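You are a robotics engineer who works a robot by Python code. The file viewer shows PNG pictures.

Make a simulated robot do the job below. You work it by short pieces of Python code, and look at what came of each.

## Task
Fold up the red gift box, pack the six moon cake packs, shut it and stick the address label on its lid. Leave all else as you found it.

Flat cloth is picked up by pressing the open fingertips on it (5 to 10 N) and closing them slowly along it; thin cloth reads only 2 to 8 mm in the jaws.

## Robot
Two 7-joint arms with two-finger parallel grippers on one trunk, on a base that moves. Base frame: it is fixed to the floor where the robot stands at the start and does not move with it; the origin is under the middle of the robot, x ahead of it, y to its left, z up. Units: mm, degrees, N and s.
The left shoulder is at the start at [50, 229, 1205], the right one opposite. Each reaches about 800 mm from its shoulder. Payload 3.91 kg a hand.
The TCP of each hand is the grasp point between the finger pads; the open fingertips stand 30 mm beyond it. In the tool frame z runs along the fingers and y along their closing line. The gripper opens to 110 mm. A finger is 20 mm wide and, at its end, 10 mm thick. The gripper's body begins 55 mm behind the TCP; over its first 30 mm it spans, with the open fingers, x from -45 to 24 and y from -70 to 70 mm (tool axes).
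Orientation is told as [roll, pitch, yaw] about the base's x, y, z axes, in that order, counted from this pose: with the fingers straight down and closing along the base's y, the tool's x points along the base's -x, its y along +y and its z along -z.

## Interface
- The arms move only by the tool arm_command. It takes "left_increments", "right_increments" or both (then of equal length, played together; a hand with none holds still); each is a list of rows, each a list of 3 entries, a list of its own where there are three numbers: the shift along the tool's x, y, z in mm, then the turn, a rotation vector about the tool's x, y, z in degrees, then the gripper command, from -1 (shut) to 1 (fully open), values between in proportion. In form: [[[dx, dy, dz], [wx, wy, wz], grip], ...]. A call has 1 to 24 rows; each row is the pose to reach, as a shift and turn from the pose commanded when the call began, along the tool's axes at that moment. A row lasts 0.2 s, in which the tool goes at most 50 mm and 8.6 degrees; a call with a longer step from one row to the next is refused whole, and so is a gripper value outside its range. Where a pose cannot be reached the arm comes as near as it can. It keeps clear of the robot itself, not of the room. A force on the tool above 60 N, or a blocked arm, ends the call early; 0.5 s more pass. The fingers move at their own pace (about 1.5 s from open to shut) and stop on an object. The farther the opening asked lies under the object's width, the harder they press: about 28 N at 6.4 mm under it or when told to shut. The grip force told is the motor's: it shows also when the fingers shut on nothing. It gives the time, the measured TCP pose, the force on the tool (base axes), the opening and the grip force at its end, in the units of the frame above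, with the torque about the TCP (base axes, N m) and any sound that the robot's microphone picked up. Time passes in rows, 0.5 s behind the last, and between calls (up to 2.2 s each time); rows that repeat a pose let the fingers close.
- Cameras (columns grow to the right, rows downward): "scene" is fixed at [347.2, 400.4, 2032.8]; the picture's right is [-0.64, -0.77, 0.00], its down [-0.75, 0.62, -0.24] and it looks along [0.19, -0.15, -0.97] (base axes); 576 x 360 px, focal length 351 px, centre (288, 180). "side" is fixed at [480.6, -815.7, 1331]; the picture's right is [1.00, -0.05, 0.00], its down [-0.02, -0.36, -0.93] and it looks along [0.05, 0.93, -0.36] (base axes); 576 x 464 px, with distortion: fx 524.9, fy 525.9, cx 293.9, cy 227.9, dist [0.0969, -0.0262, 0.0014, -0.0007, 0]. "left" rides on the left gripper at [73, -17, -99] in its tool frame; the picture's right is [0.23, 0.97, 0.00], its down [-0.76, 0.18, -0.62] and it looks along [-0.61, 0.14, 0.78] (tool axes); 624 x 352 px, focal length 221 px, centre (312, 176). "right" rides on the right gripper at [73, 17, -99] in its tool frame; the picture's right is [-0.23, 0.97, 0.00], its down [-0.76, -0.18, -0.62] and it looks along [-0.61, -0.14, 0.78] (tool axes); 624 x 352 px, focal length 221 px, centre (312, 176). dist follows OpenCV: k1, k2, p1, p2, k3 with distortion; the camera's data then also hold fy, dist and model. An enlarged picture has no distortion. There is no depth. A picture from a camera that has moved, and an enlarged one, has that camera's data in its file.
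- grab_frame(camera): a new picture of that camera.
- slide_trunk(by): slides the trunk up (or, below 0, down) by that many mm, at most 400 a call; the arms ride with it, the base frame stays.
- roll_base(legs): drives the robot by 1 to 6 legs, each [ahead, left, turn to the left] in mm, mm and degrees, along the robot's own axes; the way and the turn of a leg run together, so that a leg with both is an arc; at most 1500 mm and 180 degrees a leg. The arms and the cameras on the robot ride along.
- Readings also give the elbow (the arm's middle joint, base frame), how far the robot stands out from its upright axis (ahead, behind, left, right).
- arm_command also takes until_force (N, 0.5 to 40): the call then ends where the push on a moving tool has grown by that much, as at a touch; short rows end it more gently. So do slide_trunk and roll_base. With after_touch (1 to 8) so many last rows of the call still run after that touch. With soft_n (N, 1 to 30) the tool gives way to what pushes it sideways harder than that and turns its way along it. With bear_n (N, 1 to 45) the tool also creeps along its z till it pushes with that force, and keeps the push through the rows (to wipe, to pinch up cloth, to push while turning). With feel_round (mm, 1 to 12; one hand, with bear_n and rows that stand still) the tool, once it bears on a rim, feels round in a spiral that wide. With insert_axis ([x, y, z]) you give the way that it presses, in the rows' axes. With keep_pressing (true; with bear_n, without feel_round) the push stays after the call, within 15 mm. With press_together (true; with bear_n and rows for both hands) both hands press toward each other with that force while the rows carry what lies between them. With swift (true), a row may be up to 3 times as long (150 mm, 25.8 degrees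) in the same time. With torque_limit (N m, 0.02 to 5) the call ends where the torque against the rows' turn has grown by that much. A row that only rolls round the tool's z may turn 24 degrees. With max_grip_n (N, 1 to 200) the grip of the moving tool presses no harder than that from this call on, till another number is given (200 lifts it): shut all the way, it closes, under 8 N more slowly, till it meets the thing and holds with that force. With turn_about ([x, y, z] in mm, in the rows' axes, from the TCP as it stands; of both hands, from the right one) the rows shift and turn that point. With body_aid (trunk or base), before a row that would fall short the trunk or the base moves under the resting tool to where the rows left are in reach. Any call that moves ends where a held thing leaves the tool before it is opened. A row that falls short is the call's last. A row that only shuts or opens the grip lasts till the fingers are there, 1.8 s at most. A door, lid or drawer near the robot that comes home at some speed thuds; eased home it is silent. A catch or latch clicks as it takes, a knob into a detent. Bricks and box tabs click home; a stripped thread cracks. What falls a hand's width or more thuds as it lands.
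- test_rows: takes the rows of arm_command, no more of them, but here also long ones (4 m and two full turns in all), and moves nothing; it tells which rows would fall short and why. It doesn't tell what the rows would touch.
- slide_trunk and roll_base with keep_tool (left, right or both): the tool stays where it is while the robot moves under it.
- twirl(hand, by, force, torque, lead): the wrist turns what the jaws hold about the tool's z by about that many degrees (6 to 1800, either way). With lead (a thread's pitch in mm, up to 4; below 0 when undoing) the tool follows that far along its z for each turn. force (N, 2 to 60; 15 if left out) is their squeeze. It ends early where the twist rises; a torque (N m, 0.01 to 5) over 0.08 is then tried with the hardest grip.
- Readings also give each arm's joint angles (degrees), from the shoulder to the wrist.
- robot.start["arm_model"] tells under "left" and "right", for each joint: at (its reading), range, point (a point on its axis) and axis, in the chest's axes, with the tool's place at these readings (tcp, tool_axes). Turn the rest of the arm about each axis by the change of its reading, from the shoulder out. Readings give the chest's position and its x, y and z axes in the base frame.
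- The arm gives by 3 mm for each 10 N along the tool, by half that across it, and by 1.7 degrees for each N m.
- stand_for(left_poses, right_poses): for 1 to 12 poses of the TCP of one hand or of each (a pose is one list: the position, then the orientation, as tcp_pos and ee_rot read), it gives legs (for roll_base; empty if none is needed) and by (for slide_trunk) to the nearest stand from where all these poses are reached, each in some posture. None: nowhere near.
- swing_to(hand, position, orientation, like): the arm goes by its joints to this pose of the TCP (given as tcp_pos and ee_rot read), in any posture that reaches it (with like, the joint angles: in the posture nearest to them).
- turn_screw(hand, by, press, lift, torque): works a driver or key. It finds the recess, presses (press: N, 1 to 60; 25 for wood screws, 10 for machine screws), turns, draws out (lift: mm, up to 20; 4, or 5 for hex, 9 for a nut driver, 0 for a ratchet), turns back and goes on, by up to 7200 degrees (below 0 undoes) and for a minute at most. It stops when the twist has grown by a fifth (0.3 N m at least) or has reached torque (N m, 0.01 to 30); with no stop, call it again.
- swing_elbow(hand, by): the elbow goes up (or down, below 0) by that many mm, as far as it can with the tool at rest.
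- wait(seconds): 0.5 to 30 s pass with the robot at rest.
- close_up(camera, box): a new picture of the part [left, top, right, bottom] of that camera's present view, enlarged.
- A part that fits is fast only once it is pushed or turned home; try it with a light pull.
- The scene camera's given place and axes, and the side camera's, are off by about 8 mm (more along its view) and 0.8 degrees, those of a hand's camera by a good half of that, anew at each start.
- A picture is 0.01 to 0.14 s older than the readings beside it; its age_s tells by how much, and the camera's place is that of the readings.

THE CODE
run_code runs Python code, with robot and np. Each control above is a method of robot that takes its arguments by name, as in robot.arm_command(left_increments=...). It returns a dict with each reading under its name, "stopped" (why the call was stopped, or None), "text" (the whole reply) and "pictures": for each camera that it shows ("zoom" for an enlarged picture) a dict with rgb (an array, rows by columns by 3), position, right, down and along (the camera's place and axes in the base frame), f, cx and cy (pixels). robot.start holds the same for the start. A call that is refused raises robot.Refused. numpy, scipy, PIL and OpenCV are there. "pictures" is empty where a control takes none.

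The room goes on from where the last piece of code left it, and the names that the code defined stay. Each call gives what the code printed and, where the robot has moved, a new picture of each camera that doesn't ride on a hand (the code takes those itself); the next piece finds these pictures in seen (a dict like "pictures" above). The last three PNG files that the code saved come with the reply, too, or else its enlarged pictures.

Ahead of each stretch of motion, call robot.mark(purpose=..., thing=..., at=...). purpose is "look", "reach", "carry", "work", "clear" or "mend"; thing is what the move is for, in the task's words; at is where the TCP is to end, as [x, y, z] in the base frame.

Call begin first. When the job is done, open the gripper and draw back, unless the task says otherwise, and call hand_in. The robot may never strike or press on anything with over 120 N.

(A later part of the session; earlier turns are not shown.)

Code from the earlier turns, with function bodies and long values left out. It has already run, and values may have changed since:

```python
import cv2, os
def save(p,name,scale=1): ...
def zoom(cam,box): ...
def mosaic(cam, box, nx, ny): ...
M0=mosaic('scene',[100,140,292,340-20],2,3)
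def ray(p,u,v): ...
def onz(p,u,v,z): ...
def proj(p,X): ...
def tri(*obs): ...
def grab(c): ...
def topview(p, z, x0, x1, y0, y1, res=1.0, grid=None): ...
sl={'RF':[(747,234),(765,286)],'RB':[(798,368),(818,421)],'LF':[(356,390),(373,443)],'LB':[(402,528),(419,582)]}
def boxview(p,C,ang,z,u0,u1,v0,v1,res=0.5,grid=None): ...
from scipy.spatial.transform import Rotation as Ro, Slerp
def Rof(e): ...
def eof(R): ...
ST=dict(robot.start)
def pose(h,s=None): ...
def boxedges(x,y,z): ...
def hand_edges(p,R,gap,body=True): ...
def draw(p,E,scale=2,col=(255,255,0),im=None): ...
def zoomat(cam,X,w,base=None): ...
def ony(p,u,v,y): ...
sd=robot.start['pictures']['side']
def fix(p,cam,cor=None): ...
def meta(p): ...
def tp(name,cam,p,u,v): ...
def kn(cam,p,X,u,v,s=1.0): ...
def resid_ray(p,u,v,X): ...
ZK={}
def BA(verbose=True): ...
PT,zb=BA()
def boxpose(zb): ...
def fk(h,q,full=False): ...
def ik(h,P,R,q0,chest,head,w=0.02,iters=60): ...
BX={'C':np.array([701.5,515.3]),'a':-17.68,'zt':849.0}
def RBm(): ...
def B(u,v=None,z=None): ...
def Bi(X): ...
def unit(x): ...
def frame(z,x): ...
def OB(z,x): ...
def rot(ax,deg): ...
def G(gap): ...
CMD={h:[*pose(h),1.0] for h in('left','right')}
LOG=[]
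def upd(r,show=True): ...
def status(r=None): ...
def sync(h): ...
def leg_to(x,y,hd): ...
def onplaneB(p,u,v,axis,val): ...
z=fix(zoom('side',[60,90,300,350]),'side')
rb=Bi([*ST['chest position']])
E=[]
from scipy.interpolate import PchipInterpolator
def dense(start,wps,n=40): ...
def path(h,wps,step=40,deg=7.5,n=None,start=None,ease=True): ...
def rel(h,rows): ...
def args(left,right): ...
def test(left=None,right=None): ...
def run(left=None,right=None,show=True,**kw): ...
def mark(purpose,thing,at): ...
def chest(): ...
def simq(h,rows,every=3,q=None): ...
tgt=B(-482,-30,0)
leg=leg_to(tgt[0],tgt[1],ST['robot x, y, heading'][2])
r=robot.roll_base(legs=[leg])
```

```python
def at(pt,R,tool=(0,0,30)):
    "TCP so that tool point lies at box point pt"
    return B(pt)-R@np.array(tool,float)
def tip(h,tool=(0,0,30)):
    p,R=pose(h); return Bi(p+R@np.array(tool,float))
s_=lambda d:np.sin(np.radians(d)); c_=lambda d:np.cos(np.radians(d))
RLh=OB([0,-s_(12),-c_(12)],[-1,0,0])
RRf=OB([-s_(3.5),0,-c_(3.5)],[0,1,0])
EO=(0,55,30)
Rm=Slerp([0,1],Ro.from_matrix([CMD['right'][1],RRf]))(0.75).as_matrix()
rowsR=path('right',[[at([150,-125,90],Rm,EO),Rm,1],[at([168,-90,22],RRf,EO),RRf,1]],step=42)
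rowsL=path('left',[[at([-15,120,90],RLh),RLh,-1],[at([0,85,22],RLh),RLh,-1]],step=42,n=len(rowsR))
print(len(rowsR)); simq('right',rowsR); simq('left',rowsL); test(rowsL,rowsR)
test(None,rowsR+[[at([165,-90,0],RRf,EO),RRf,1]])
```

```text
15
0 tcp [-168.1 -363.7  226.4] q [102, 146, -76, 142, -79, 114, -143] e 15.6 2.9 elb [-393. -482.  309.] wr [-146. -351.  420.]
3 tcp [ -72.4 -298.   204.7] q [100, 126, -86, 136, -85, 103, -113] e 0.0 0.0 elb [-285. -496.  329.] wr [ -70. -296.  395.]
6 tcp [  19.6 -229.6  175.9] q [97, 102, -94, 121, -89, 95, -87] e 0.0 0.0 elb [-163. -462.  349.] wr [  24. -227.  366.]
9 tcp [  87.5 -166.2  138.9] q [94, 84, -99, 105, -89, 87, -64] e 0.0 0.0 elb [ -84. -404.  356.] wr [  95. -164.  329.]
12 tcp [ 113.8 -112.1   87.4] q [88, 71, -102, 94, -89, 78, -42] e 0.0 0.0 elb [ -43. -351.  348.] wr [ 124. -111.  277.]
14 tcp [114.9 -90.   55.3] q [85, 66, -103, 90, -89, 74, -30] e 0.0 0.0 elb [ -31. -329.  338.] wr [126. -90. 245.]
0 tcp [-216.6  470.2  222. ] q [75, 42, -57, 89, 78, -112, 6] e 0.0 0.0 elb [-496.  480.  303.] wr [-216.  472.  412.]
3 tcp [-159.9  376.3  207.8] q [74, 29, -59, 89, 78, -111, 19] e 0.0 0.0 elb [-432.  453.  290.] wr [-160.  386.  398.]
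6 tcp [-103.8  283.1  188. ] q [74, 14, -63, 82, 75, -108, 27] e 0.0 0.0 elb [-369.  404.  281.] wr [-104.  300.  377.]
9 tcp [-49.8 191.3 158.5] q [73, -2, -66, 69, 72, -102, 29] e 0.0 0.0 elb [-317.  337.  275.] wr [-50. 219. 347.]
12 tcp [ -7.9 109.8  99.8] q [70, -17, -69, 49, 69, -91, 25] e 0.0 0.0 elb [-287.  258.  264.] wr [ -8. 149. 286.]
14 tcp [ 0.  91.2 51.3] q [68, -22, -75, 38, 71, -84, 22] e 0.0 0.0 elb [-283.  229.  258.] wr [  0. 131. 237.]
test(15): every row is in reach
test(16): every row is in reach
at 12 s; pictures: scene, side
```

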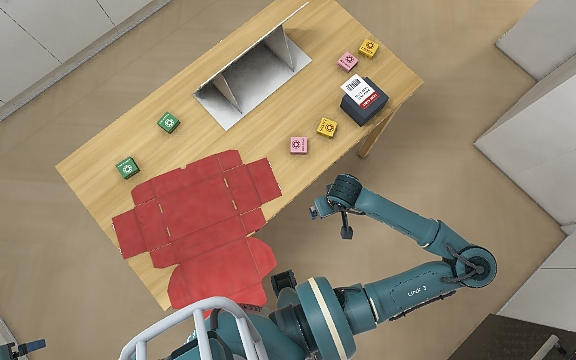

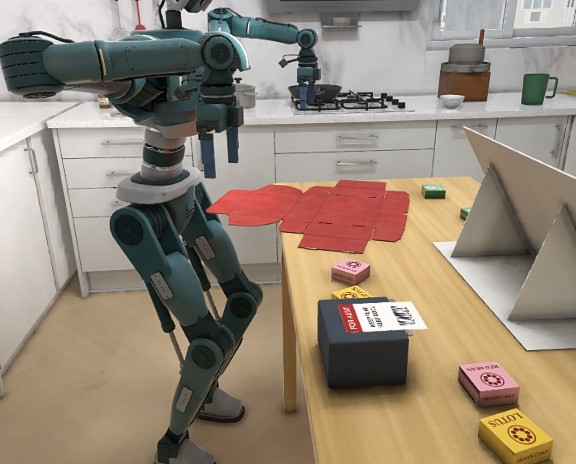

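```python
def chest(): 
    ax=np.array(ST['chest axes']); return np.array(ST['chest position']),np.degrees(np.arctan2(ax[0][1],ax[0][0]))
simq('right',rowsR,5); simq('left',rowsL,5)
mark('reach','red gift box',rowsR[-1][0])
r=run(rowsL,rowsR)
print(Bi(ST['left_elbow']),Bi(ST['right_elbow']),ST['chest position'])
HL=grab('left');HR=grab('right')
def flat_edges(zz=3):
    E=[]
    def poly(P): 
        for a,b in zip(P,P[1:]+P[:1]): E.append((B(*a,zz),B(*b,zz)))
    poly([(80,124),(80,-124),(-80,-124),(-80,124)])
    poly([(80,121.5),(155,121.5),(155,-121.5),(80,-121.5)])
    for s in(1,-1):
        poly([(81,124*s),(81,201*s),(-81,201*s),(-81,124*s)])
        poly([(76.5,201*s),(74,280.5*s),(-74,280.5*s),(-76.5,201*s)])
        for t in(1,-1): poly([(25.5*t,115*s),(58.5*t,115*s),(58.5*t,120.3*s),(25.5*t,120.3*s)])
    return E
save(np.vstack([draw(fix(HL,'left'),flat_edges(),2),draw(fix(HR,'right'),flat_edges(),2)]),'h.png')
z1=zoomat('side',B(80,0,30),130); z2=zoomat('scene',B(60,0,0),130)
HE=hand_edges(*pose('left'),0,False)+hand_edges(*pose('right'),110,False)
save(np.vstack([draw(fix(z1,'side'),HE,2),draw(fix(z2,'scene'),HE,2)]),'z.png')
```

```text
0 tcp [-168.1 -363.7  226.4] q [38, 74, -19, 131, -87, 114, -126] e 0.0 0.0 elb [-363. -556.  294.] wr [-168. -363.  416.]
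5 tcp [ -10.4 -252.8  186.6] q [67, 41, -55, 99, -105, 113, -99] e 0.0 0.0 elb [-204. -451.  271.] wr [  -6. -251.  377.]
10 tcp [  98.7 -149.6  126. ] q [72, 13, -60, 58, -118, 103, -77] e 0.0 0.0 elb [-139. -313.  270.] wr [ 107. -148.  316.]
14 tcp [114.9 -90.   55.3] q [70, -2, -61, 34, -123, 92, -59] e 0.0 0.0 elb [-139. -231.  261.] wr [126. -90. 245.]
0 tcp [-216.6  470.2  222. ] q [47, 118, -51, 117, 107, -81, 5] e 0.0 0.0 elb [-514.  481.  454.] wr [-216.  472.  412.]
5 tcp [-122.4  314.1  195.4] q [42, 76, -31, 121, 91, -103, 40] e 0.0 0.0 elb [-359.  496.  305.] wr [-122.  329.  385.]
10 tcp [-33.1 161.6 144.6] q [52, 42, -45, 106, 74, -106, 51] e 0.0 0.0 elb [-229.  392.  220.] wr [-33. 193. 332.]
14 tcp [ 0.  91.2 51.3] q [49, 30, -53, 92, 63, -94, 48] e 0.0 0.0 elb [-213.  336.  182.] wr [  0. 131. 237.]
t 16.1 stopped: None
  left tcpB [-0.5 90.1 52.7] err [-0.8 -0.9  1.4] dR0.2 F_B [-1.   0.3 -0.3] T [0.01, 0.01, -0.05] gap 0.0 22.2 q [53, 32, -60, 93, 67, -90, 51]
  right tcpB [114.6 -91.   54.6] err [-0.6 -0.8 -0.7] dR0.3 F_B [-0.4  0.1 -0.3] T [-0.01, -0.0, -0.01] gap 110.2 0.0 q [75, 0, -78, 35, -106, 87, -56]
  > left joints allow a turn about the tool's z of: [220.0, -140.0]
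  > right joints allow a turn about the tool's z of: [230.0, -110.0]
[-203.5  348.8  203.1] [-132.2 -238.7  279.2] [233.7, 632.3, 1204.8]
at 16 s; pictures: scene, side, h.png, z.png
```

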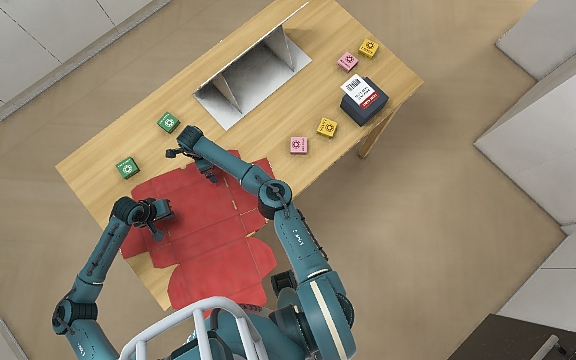

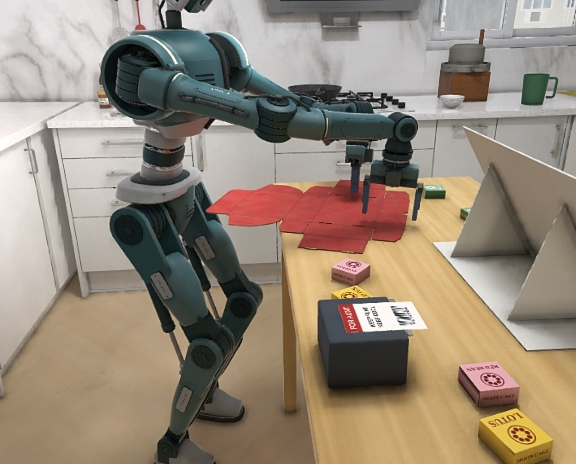

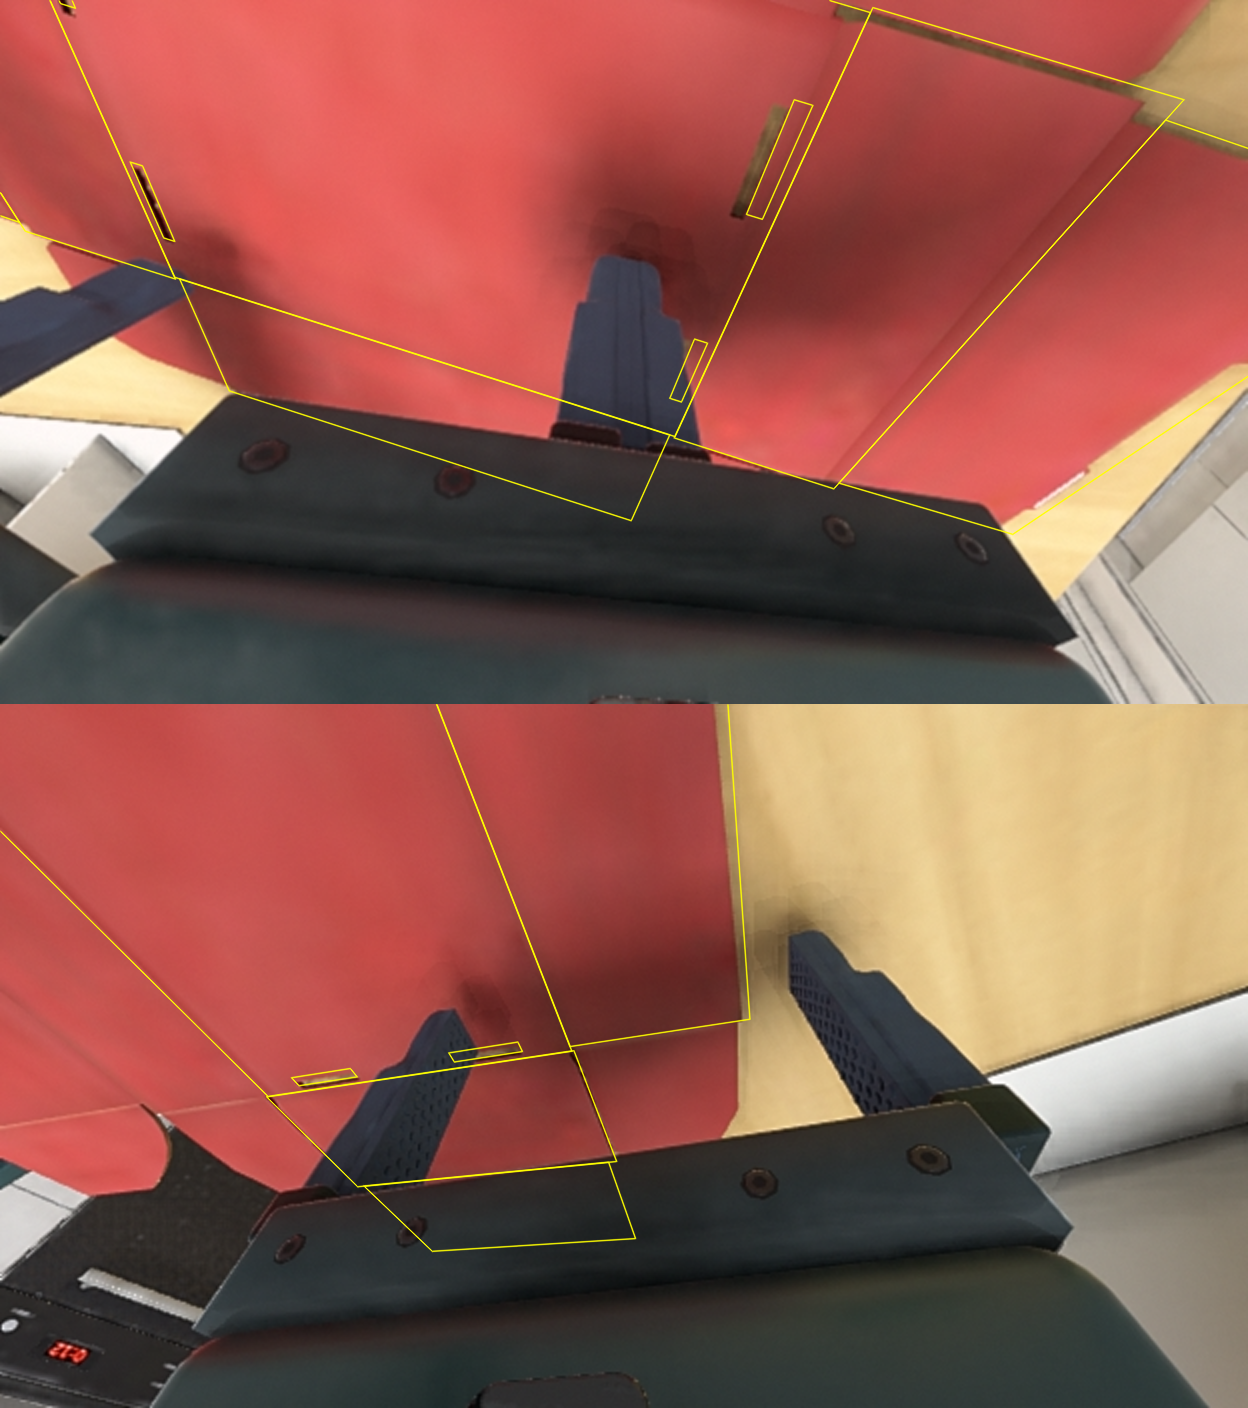

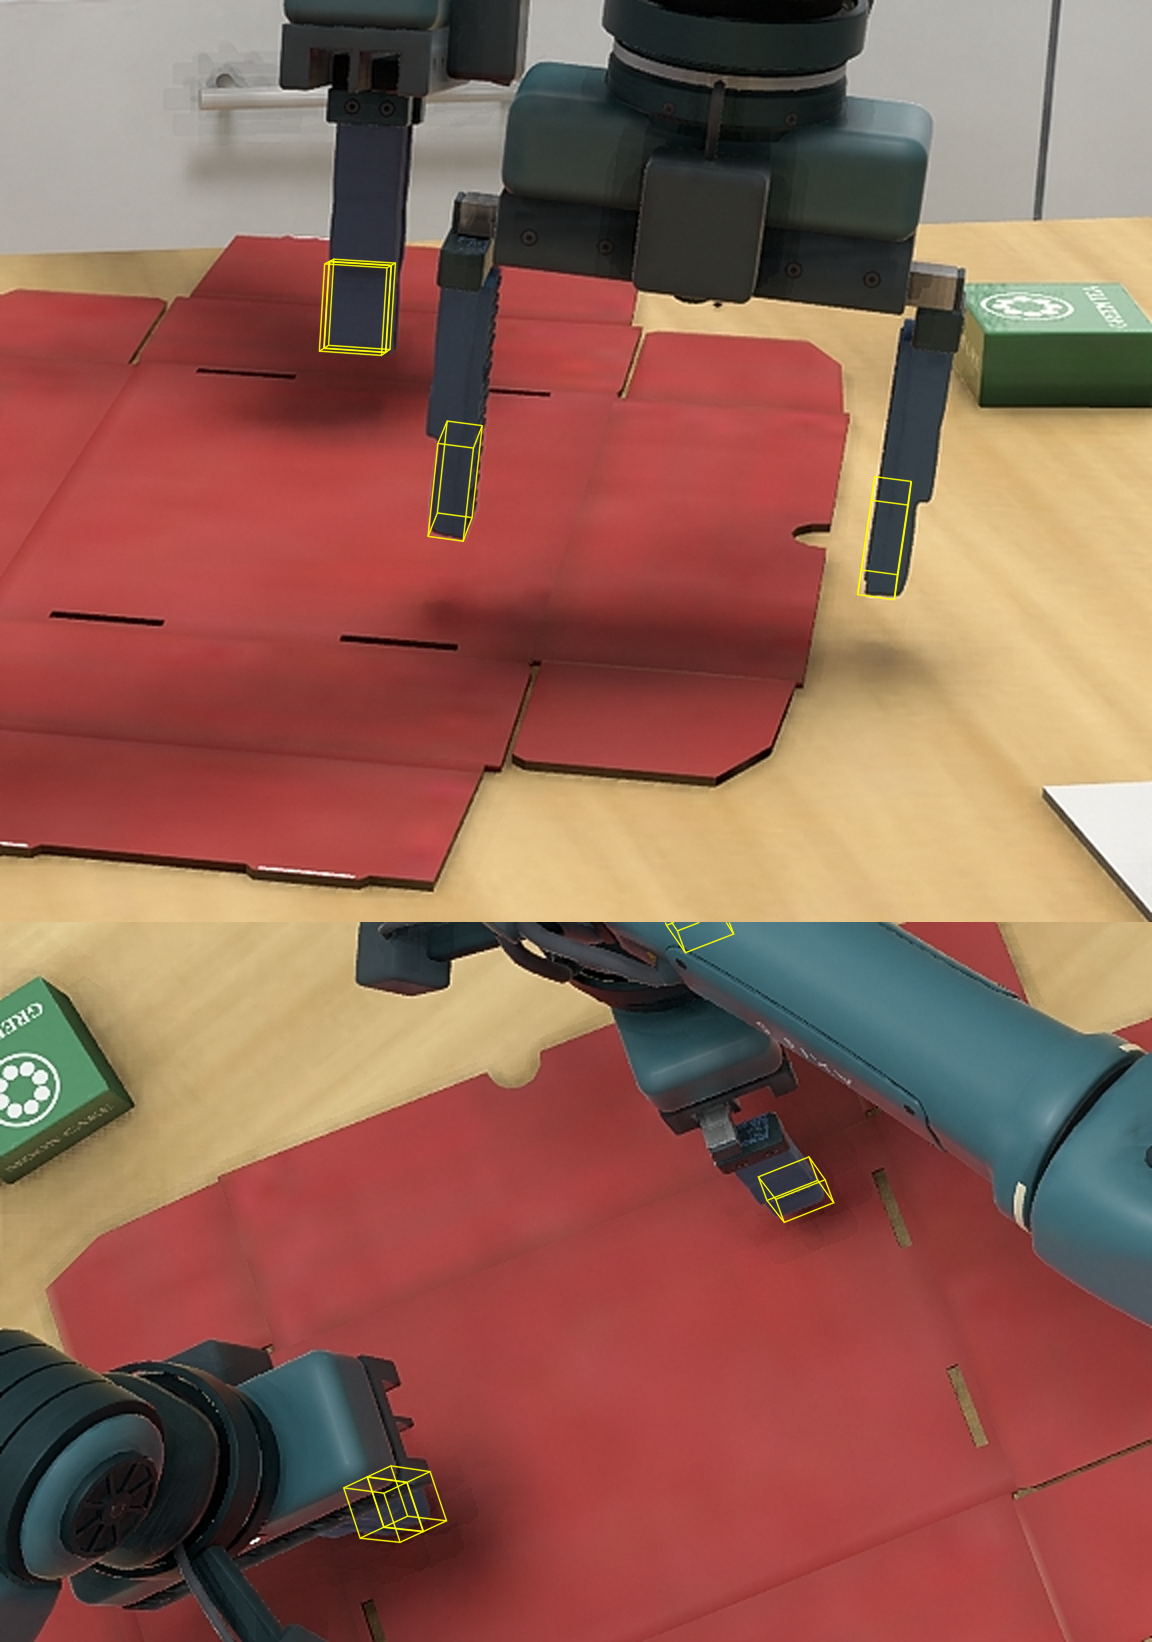

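```python
mark('work','red gift box',at([0,85,4],RLh))
rows=[[at([0,85,z],RLh),RLh,-1] for z in(16,11,7,4,1,-2,-5)]
r=run(rows,None,until_force=3)
print('tip',tip('left'),tip('left',(0,10,30)))
p,R,g=CMD['left']
r=run([[p,R,-1]]*5,None,bear_n=18,keep_pressing=True)
print('tip',tip('left'),tip('left',(0,10,30)))
HL=grab('left');HR=grab('right')
save(np.vstack([draw(fix(HL,'left'),flat_edges(),2),draw(fix(HR,'right'),flat_edges(),2)]),'h.png')
```

```text
t 17.8 stopped: stopped in row 6 (left hand): the force on the tool changed by as much as was asked; the commanded pose now lies on the row's line, as far along as the tool got
  left tcpB [ 0.7 91.1 35.3] err [ 0.6 -0.3 11. ] dR0.2 F_B [-0.4 -0.2  0.9] T [-0.02, 0.02, 0.0] gap 0.0 21.6 q [52, 32, -60, 91, 66, -88, 50]
  right tcpB [114.7 -90.4  55. ] err [-0.4 -0.3 -0.3] dR0.2 F_B [0.3 0.2 0.1] T [0.03, -0.0, 0.01] gap 110.2 0.1 q [75, 0, -78, 35, -106, 87, -56]
  > left joints allow a turn about the tool's z of: [220.0, -150.0]
  > stopped in row 6 (left hand): the force on the tool changed by as much as was asked; the commanded pose now lies on the row's line, as far along as the tool got
tip [ 0.7 85.   5.9] [ 0.7 94.8  3.9]
t 19.0 stopped: None
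  left tcpB [ 0.1 91.2 34. ] err [-0.5  0.3 -1.3] dR0.1 F_B [-5.   4.1 16.5] T [0.16, 0.13, 0.02] gap 0.0 22.1 q [52, 32, -60, 91, 66, -88, 49]
  right tcpB [113.  -89.9  57. ] err [-1.9  0.7  1.7] dR0.2 F_B [0.7 0.7 0.2] T [-0.04, -0.0, 0.04] gap 110.2 0.0 q [75, 0, -78, 35, -106, 87, -56]
  > left_mean force: [-2.63, 4.72, 13.3]
  > left_still pressing with: 18
  > right_mean force: [-0.05, -0.11, -0.03]
  > left joints allow a turn about the tool's z of: [220.0, -160.0]
tip [ 0.1 85.2  4.6] [ 0.2 94.9  2.6]
at 19 s; pictures: scene, side, h.png
```

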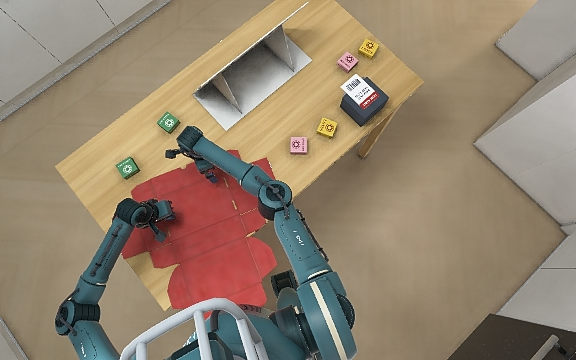

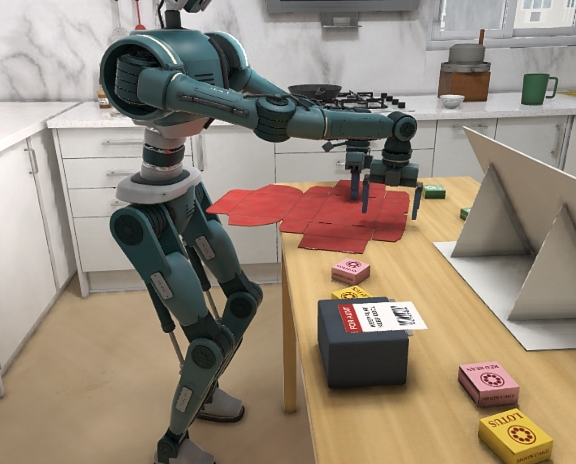

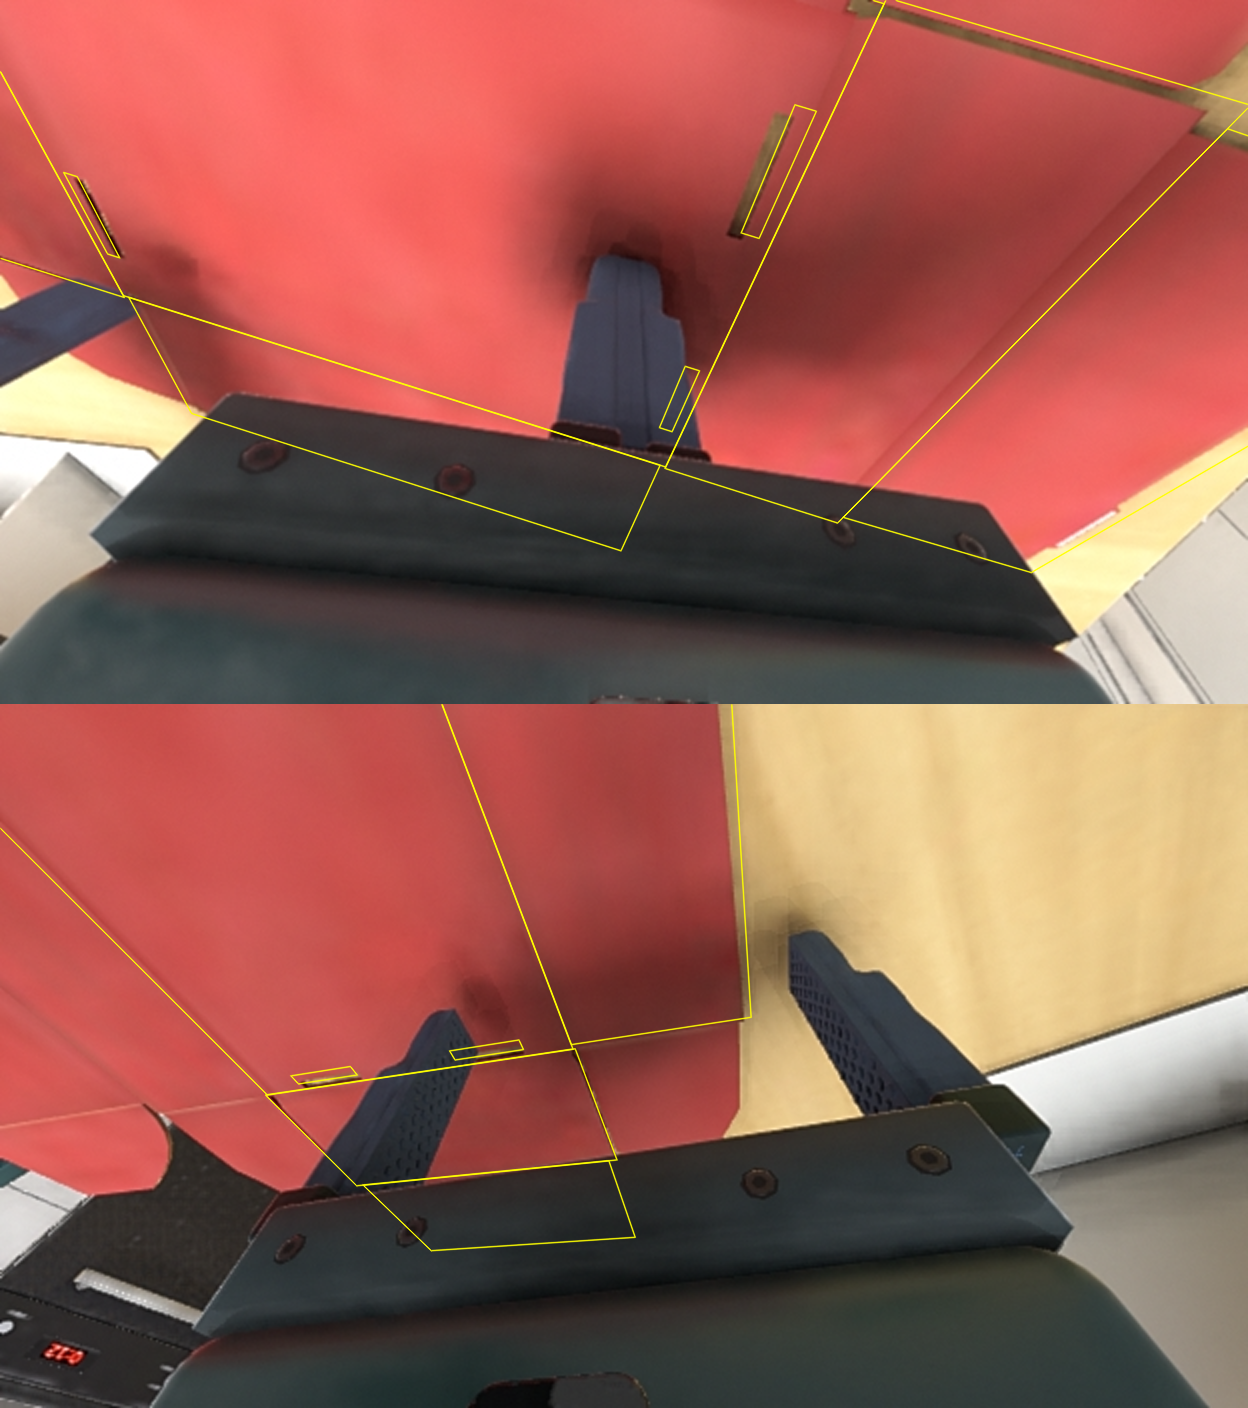

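```python
s16=LOG[-3]; print(s16['time_s'])
pl,Rl=pose('left',s16);pr,Rr=pose('right',s16)
kn('side',z1,pr+Rr@[-10,60,30],883/2,597/2); kn('side',z1,pr+Rr@[-10,-60,30],449/2,537/2,1.5); kn('side',z1,pl+Rl@[0,-9,30],362/2,351/2)
kn('scene',z2,pr+Rr@[0,-63,29],807/2,(1207-922)/2,1.5)
for k,(a,b) in sl.items(): tp('b_s'+k,'scene',M0,(a[0]+b[0])/2,(a[1]+b[1])/2)
tp('b_sLB','left',HL,759/2,176/2); tp('b_sRF','left',HL,99/2,216/2)
tp('b_sRB','right',HR,329/2,(1081-704)/2)
tp('b_sRB','side',z1,107/2,618/2);tp('b_sRF','side',z1,399/2,643/2);tp('b_sLB','side',z1,246/2,373/2)
tp('b_oLB','scene',M0,288,679);tp('b_oLB','left',HL,1207/2,111/2)
tp('b_tLF','scene',M0,81,527);tp('b_tLF','left',HL,1087/2,529/2)
tp('b_front R','right',HR,741/2,(1023-704)/2)
tp('b_eRF','scene',M0,779,62);tp('b_eRF','right',HR,738/2,(1108-704)/2);tp('b_eRF','side',z1,769/2,748/2)
tp('b_bR','scene',M0,874,586);tp('b_bR','right',HR,142/2,(1105-704)/2)
ZK['b']=852.7
PT,zb=BA()
print(boxpose(852.7))
```

```text
16.1
scene [-3.65, 3.2, 10.19, 0.08, -0.09, 0.71]
side [2.04, 7.48, 3.34, 0.02, -0.18, 0.58]
left [0.24, 1.09, 4.93, -0.04, -0.0, 0.02]
right [1.3, -3.06, -0.25, -0.05, -0.11, 0.22]
zb 852.4494625637136
('kn', 'left', array([0.4, 1.3]))
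('kn', 'scene', array([-1.3, -1.6]))
('kn', 'scene', array([-3.6,  3.2]))
('kn', 'side', array([-1.8,  0.6]))
('kn', 'scene', array([-2.7, -0. ]))
('b_front R', 'side', array([-1.3,  0.2]))
('b_front R', 'right', array([1.3, 0.2]))
('b_lidL', 'scene', array([1.1, 0.7]))
('b_lidL', 'left', array([0.1, 1.4]))
('b_dustR2', 'scene', array([-2.1, -0.8]))
('b_oLB', 'left', array([ 0.9, -0.8]))
(array([699.5, 512.7, 852.7]), np.float64(-17.738185988193784), np.float64(234.29964992956678))
at 19 s; pictures: none, as the robot has not moved
```

```python
BX.update(C=np.array([699.5,512.7]),a=-17.74,zt=850.0)
print('E now',tip('right',EO),'cmd',Bi(CMD['right'][0]+CMD['right'][1]@np.array(EO)))
RRf=CMD['right'][1]
W=lambda pt:[at(pt,RRf,EO),RRf,1]
rows=[W(x) for x in([166,-88,10],[162,-88,3],[158.5,-88,0.8],[155.5,-88,0.6],[153.5,-88,0.6],[152.8,-88,0.6],[152.8,-88,0.6],[152.8,-88,0.6])]
mark('reach','red gift box front wall',rows[-1][0])
r=run(None,rows)
print('E',tip('right',EO))
z1=zoomat('side',B(150,-88,10),50)
save(draw(fix(z1,'side'),hand_edges(*pose('right'),110,False),2),'z.png')
```

```text
E now [167.2 -86.6  22.7] cmd [169.2 -86.7  21. ]
t 20.7 stopped: None
  left tcpB [ 1.7 92.7 32.3] err [ 0.1 -1.7 -0.7] dR0.2 F_B [-5.3  3.4 16.6] T [0.13, 0.19, -0.06] gap 0.0 21.8 q [52, 32, -60, 91, 66, -88, 49]
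  right tcpB [101.2 -87.4  35.2] err [1.6 0.2 1.3] dR0.6 F_B [3.5 0.2 0.4] T [0.05, -0.11, -0.01] gap 110.2 0.0 q [72, 4, -80, 43, -107, 86, -52]
  > left_mean force: [-3.45, 5.19, 16.58]
  > left_still pressing with: 18
  > right_mean force: [3.07, -0.96, 0.57]
  > right joints allow a turn about the tool's z of: [230.0, -120.0]
E [154.6 -87.2   2.4]
at 21 s; pictures: scene, side, z.png
```

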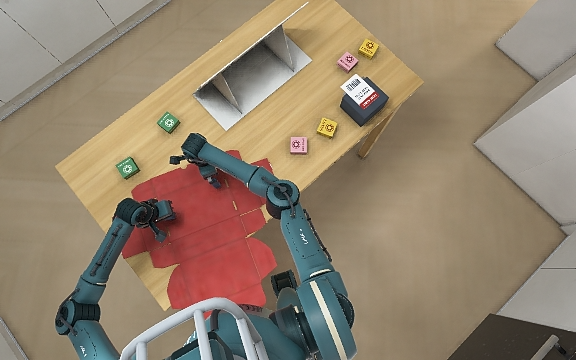

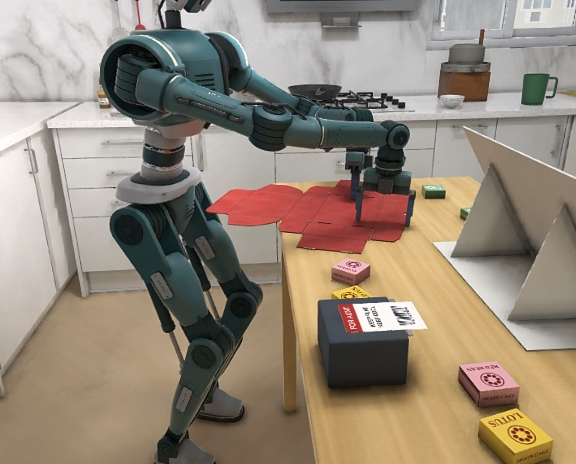

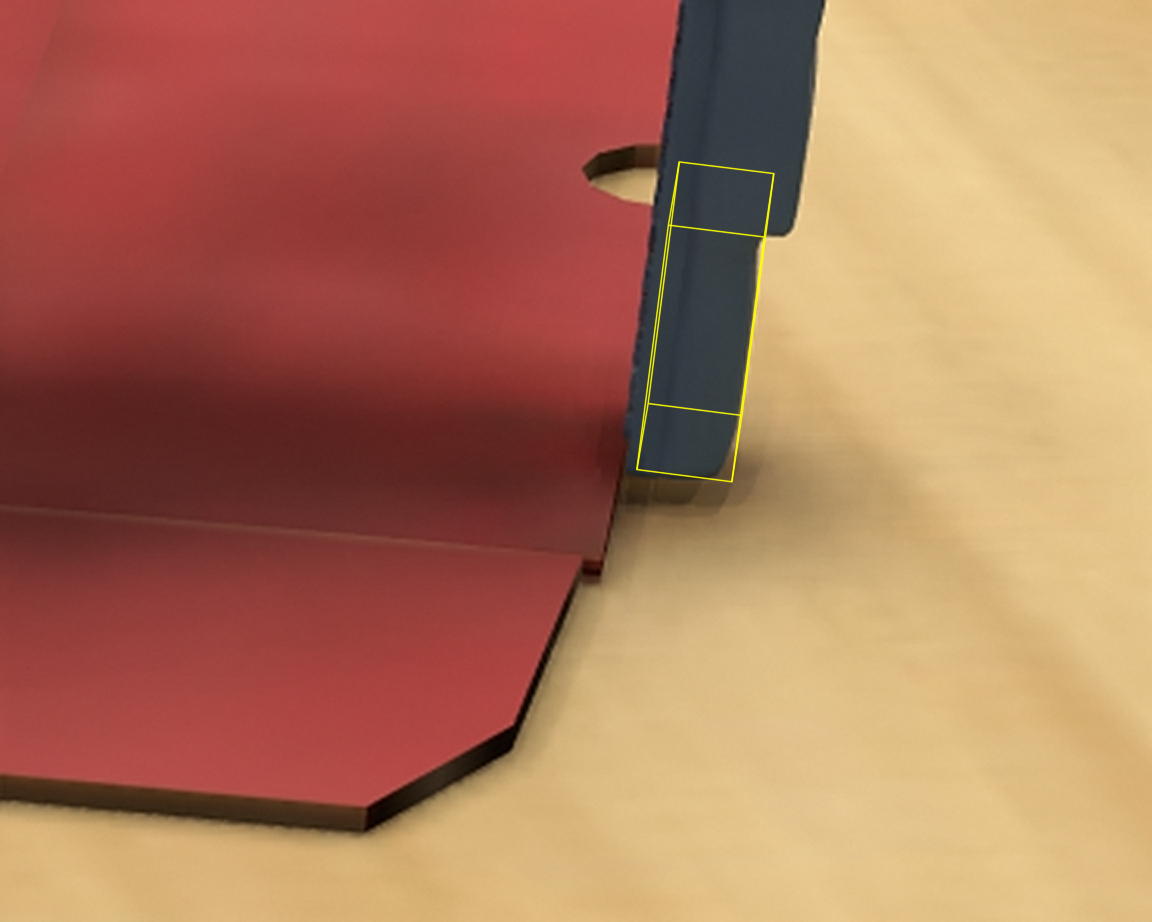

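```python
def arcF(th,r,off=-1.2): return [79.5+r*c_(th)-off*s_(th),-88,1.5+r*s_(th)+off*c_(th)]
rows=[W(arcF(th,r)) for th,r in((1.5,72.6),(4,72.2),(8,72),(14,72),(21,72),(29,72),(37,72),(45,72),(53,72),(60,72))]
mark('work','red gift box front wall',rows[-1][0])
r=run(None,rows)
print('E',tip('right',EO))
z1=zoomat('side',B(110,-88,30),90)
save(draw(fix(z1,'side'),hand_edges(*pose('right'),110,False),2),'z.png')
```

```text
t 23.8 stopped: None
  left tcpB [ 1.8 92.5 32.3] err [ 0.1 -1.9 -0.7] dR0.1 F_B [-4.1  5.  17.5] T [0.15, 0.14, 0.03] gap 0.0 21.5 q [52, 32, -60, 91, 66, -88, 49]
  right tcpB [ 62.2 -87.4  97.5] err [-1.   1.   0.9] dR0.2 F_B [ 0.8 -0.1  0.3] T [0.02, -0.02, -0.02] gap 110.2 0.2 q [76, 12, -78, 64, -104, 94, -40]
  > left_still pressing with: 18
  > right joints allow a turn about the tool's z of: [230.0, -130.0]
E [115.3 -87.2  64.3]
at 24 s; pictures: scene, side, z.png
```

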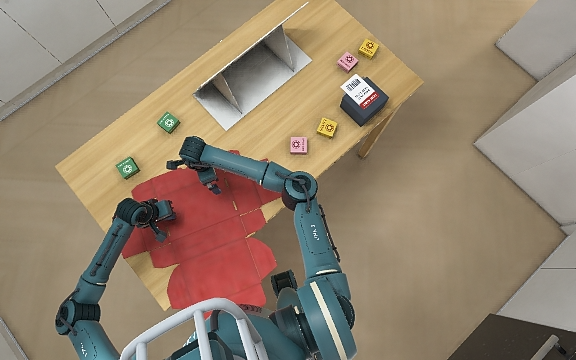

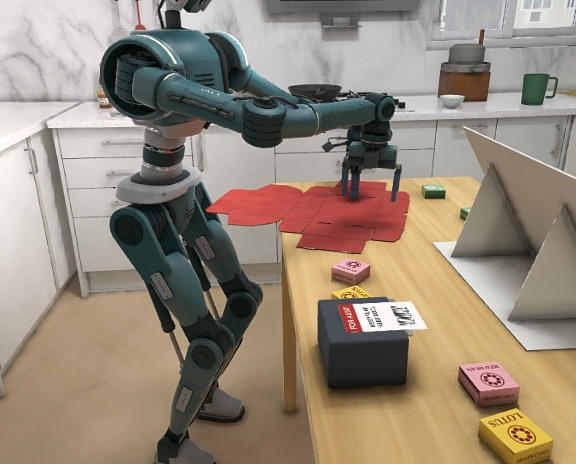

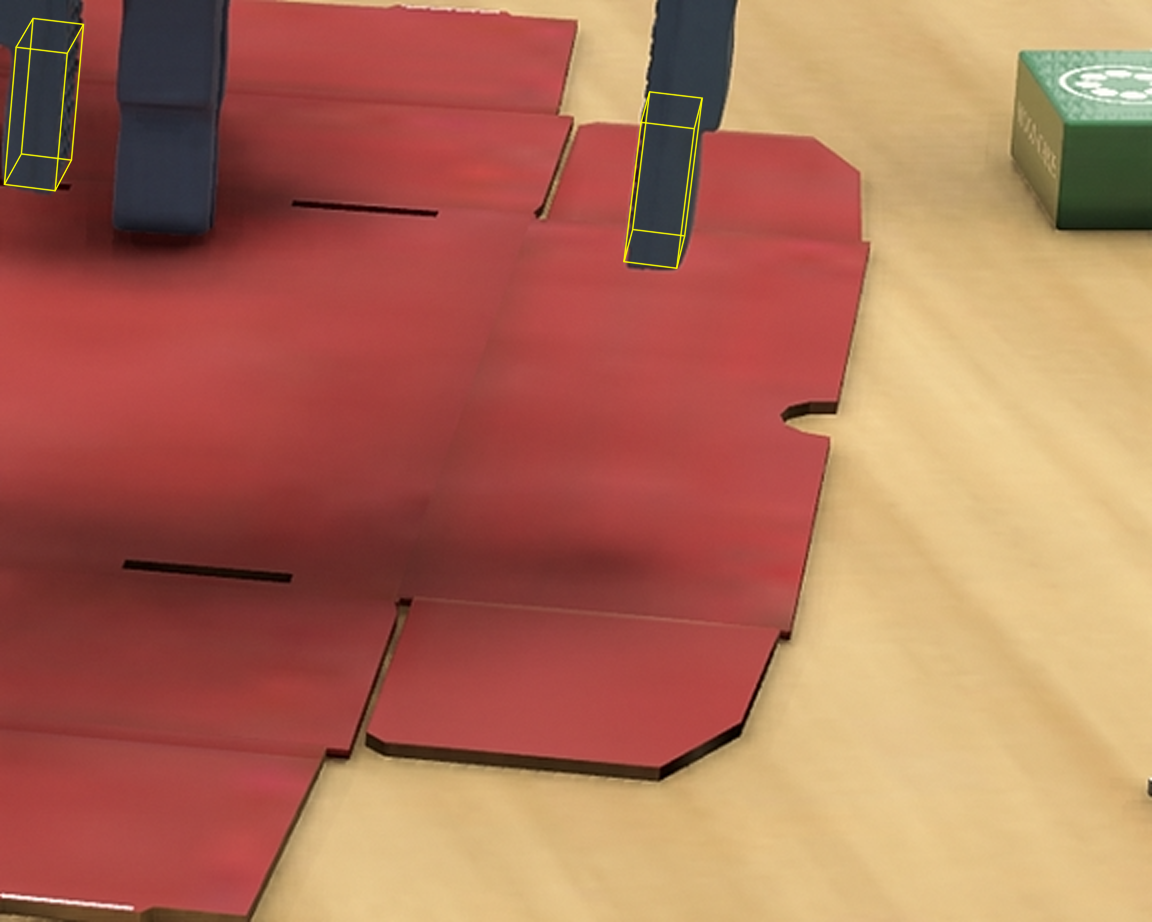

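```python
def tile(cam,X,w,nx=2,ny=2):
    b=robot.start['pictures'][cam]; u,v=proj(b,X)[0]; H,Wd=b['rgb'].shape[:2]; h=w/nx*ny*H/Wd
    u=np.clip(u,w/2,Wd-w/2); v=np.clip(v,h/2,H-h/2)
    return fix(mosaic(cam,[float(u-w/2),float(v-h/2),float(u+w/2),float(v+h/2)],nx,ny),cam)
def flat_edges(zz=2.7):
    E=[]
    def poly(P): 
        for a,b in zip(P,P[1:]+P[:1]): E.append((B(*a,zz),B(*b,zz)))
    poly([(79.5,121),(154,121),(154,-121),(79.5,-121)])
    for s in(1,-1):
        poly([(80.5,123.5*s),(80.5,200*s),(-80.5,200*s),(-80.5,123.5*s)])
        poly([(76,200*s),(73.5,279*s),(-73.5,279*s),(-76,200*s)])
        for t in(1,-1): poly([(25.5*t,114.5*s),(58.5*t,114.5*s),(58.5*t,119.7*s),(25.5*t,119.7*s)])
    return E
T=tile('scene',B(20,0,0),192)
save(draw(T,flat_edges(),1.3),'z.png')
HR=grab('right'); save(draw(fix(HR,'right'),flat_edges(),2),'h.png')
```

```text
at 24 s; pictures: z.png, h.png
```

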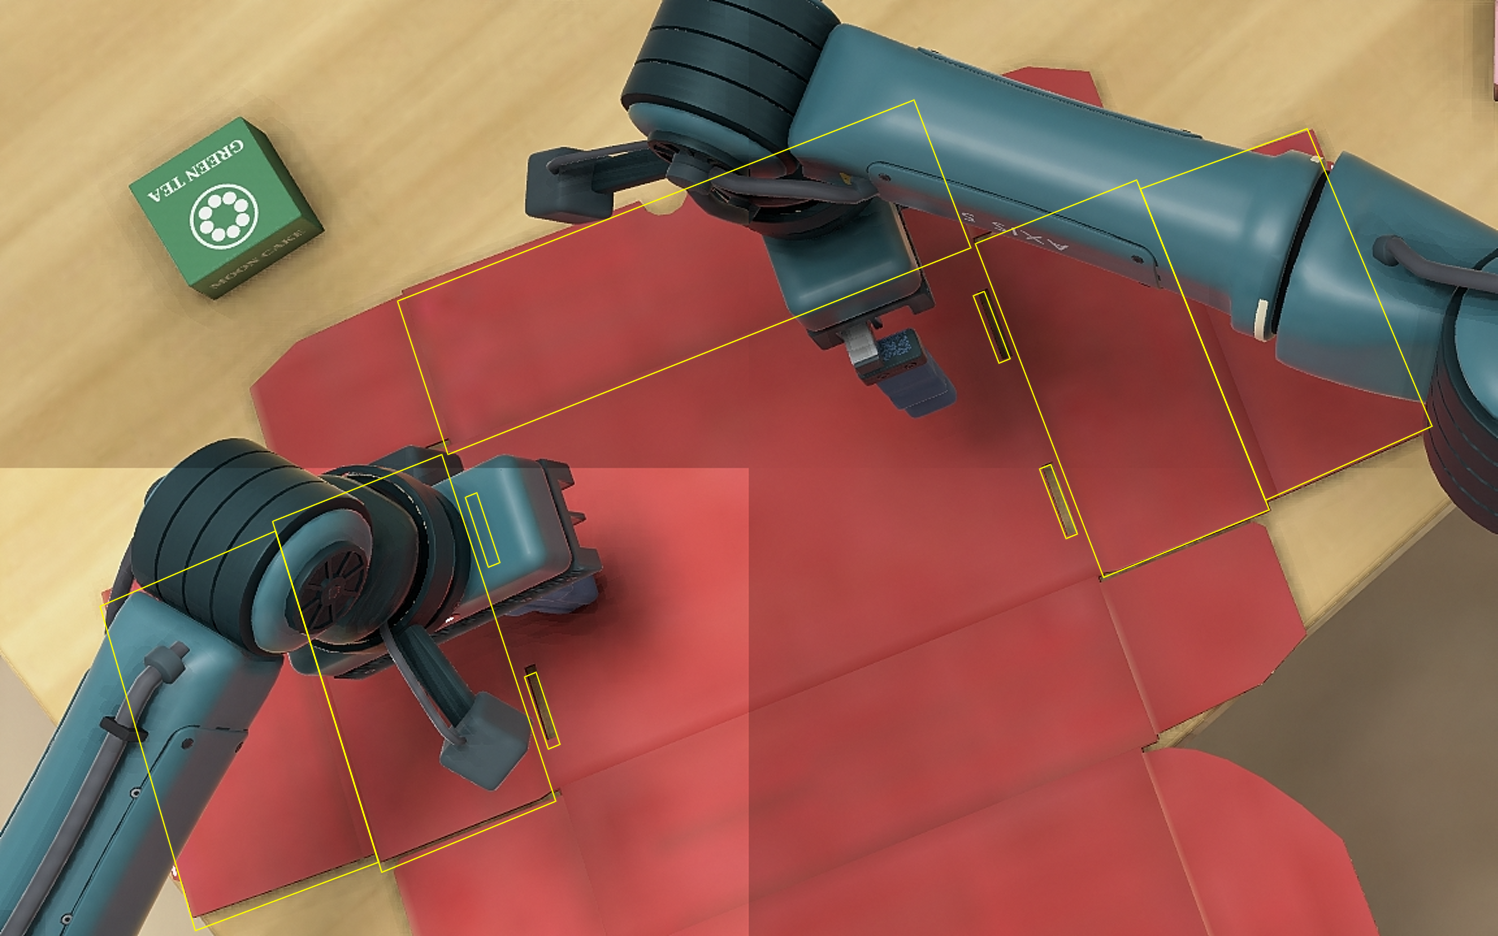

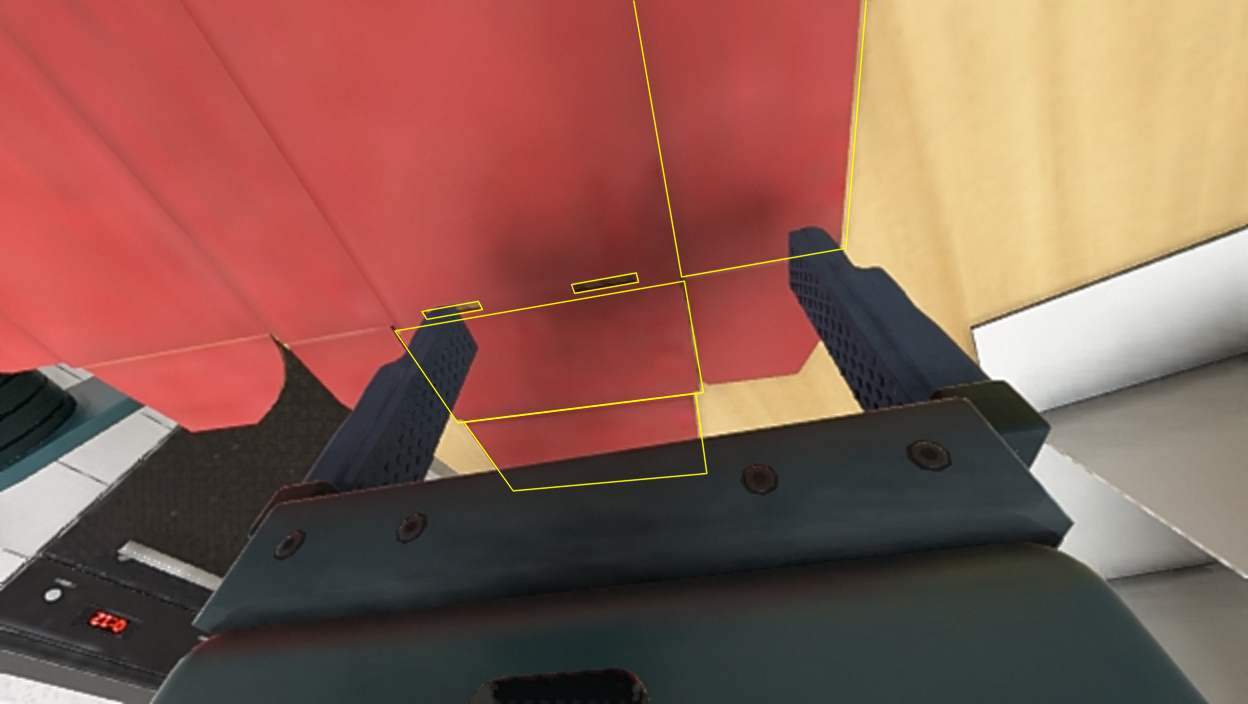

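```python
HL2=grab('left')
a=cv2.cvtColor(HL['rgb'],cv2.COLOR_RGB2GRAY);b=cv2.cvtColor(HL2['rgb'],cv2.COLOR_RGB2GRAY)
im=np.stack([a,b,b],2)
save(np.vstack([cv2.resize(im,None,fx=2,fy=2,interpolation=cv2.INTER_CUBIC),draw(fix(HL2,'left'),flat_edges(),2)]),'h.png')
for s in LOG[2:]: print(s['time_s'],Bi(s['left_tcp_pos']),s['left_ee_rot'],s['chest position'],s['robot x, y, heading'],np.round(np.array(s['chest axes'])[2],4).tolist())
```

```text
16.1 [ 0.5 93.2 51.7] [-11.8, 0.0, -17.8] [233.7, 632.3, 1204.8] [235.4, 628.8, -18.1] [0.0, -0.0001, 1.0]
17.8 [ 1.7 94.2 34.3] [-11.8, 0.0, -17.8] [233.5, 632.4, 1204.8] [235.4, 628.8, -18.1] [-0.0002, 0.0001, 1.0]
19.0 [ 1.1 94.3 33. ] [-11.7, -0.1, -17.8] [232.8, 633.0, 1204.5] [235.4, 628.8, -18.0] [-0.0017, 0.0006, 1.0]
20.7 [ 1.7 92.7 32.3] [-11.8, -0.1, -18.0] [233.2, 632.8, 1204.4] [235.4, 628.8, -18.0] [-0.0014, 0.0004, 1.0]
23.8 [ 1.8 92.5 32.3] [-11.8, -0.2, -17.8] [232.8, 633.0, 1204.4] [235.4, 628.8, -18.0] [-0.0018, 0.0006, 1.0]
at 24 s; pictures: h.png
```

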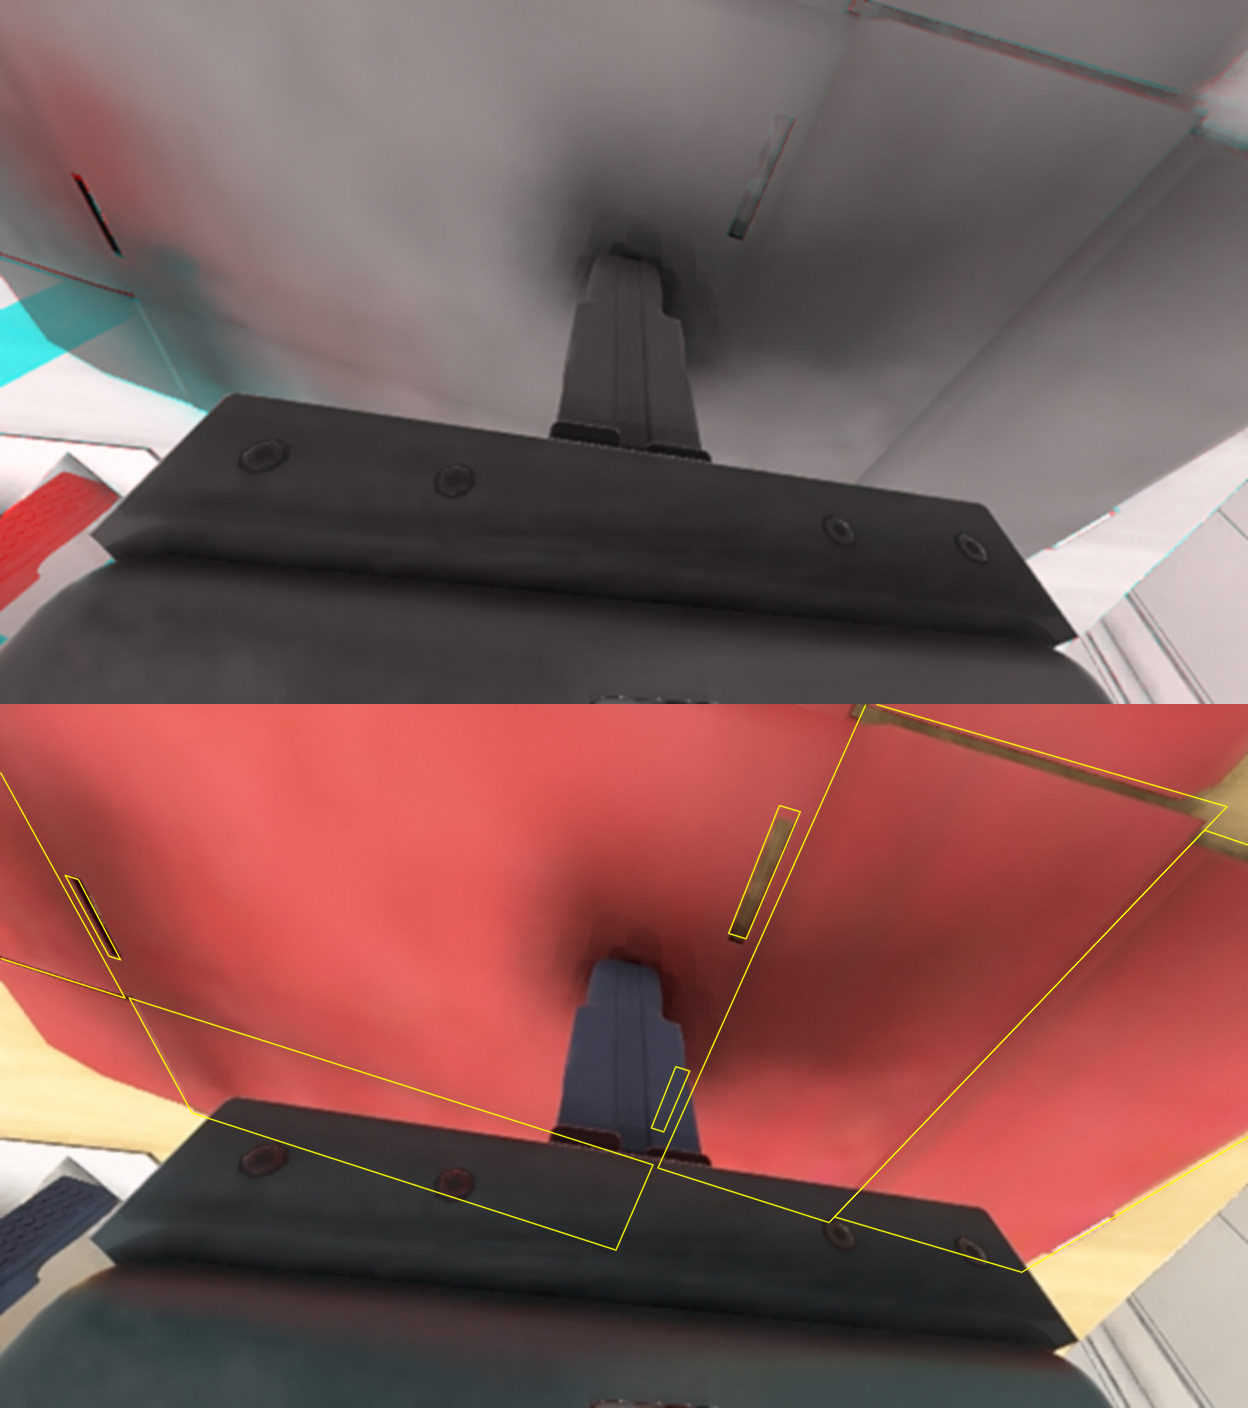

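```python
mark('mend','red gift box',pose('left')[0])
p,R,g=CMD['left']
r=run([[p,R,-1]]*3,None,bear_n=32,keep_pressing=True)
T=tile('scene',B(20,0,0),192)
save(draw(T,flat_edges(),1.3),'z.png')
HR=grab('right'); save(draw(fix(HR,'right'),flat_edges(),2),'h.png')
```

```text
t 24.7 stopped: None
  left tcpB [ 1.7 92.5 32. ] err [ 0.  -1.9 -1. ] dR0.2 F_B [-7.5  7.4 31.1] T [0.25, 0.29, -0.02] gap 0.0 21.8 q [52, 32, -60, 90, 66, -88, 49]
  right tcpB [ 61.7 -87.2  97.7] err [-1.4  1.3  1.1] dR0.3 F_B [-1.1 -1.1  0.3] T [0.02, -0.0, 0.0] gap 110.2 0.0 q [76, 12, -78, 64, -104, 94, -40]
  > left_mean force: [-4.15, 8.86, 27.24]
  > left_still pressing with: 32
  > right_mean force: [0.02, -0.15, 0.08]
  > left joints allow a turn about the tool's z of: [220.0, -160.0]
at 25 s; pictures: scene, side, z.png, h.png
```

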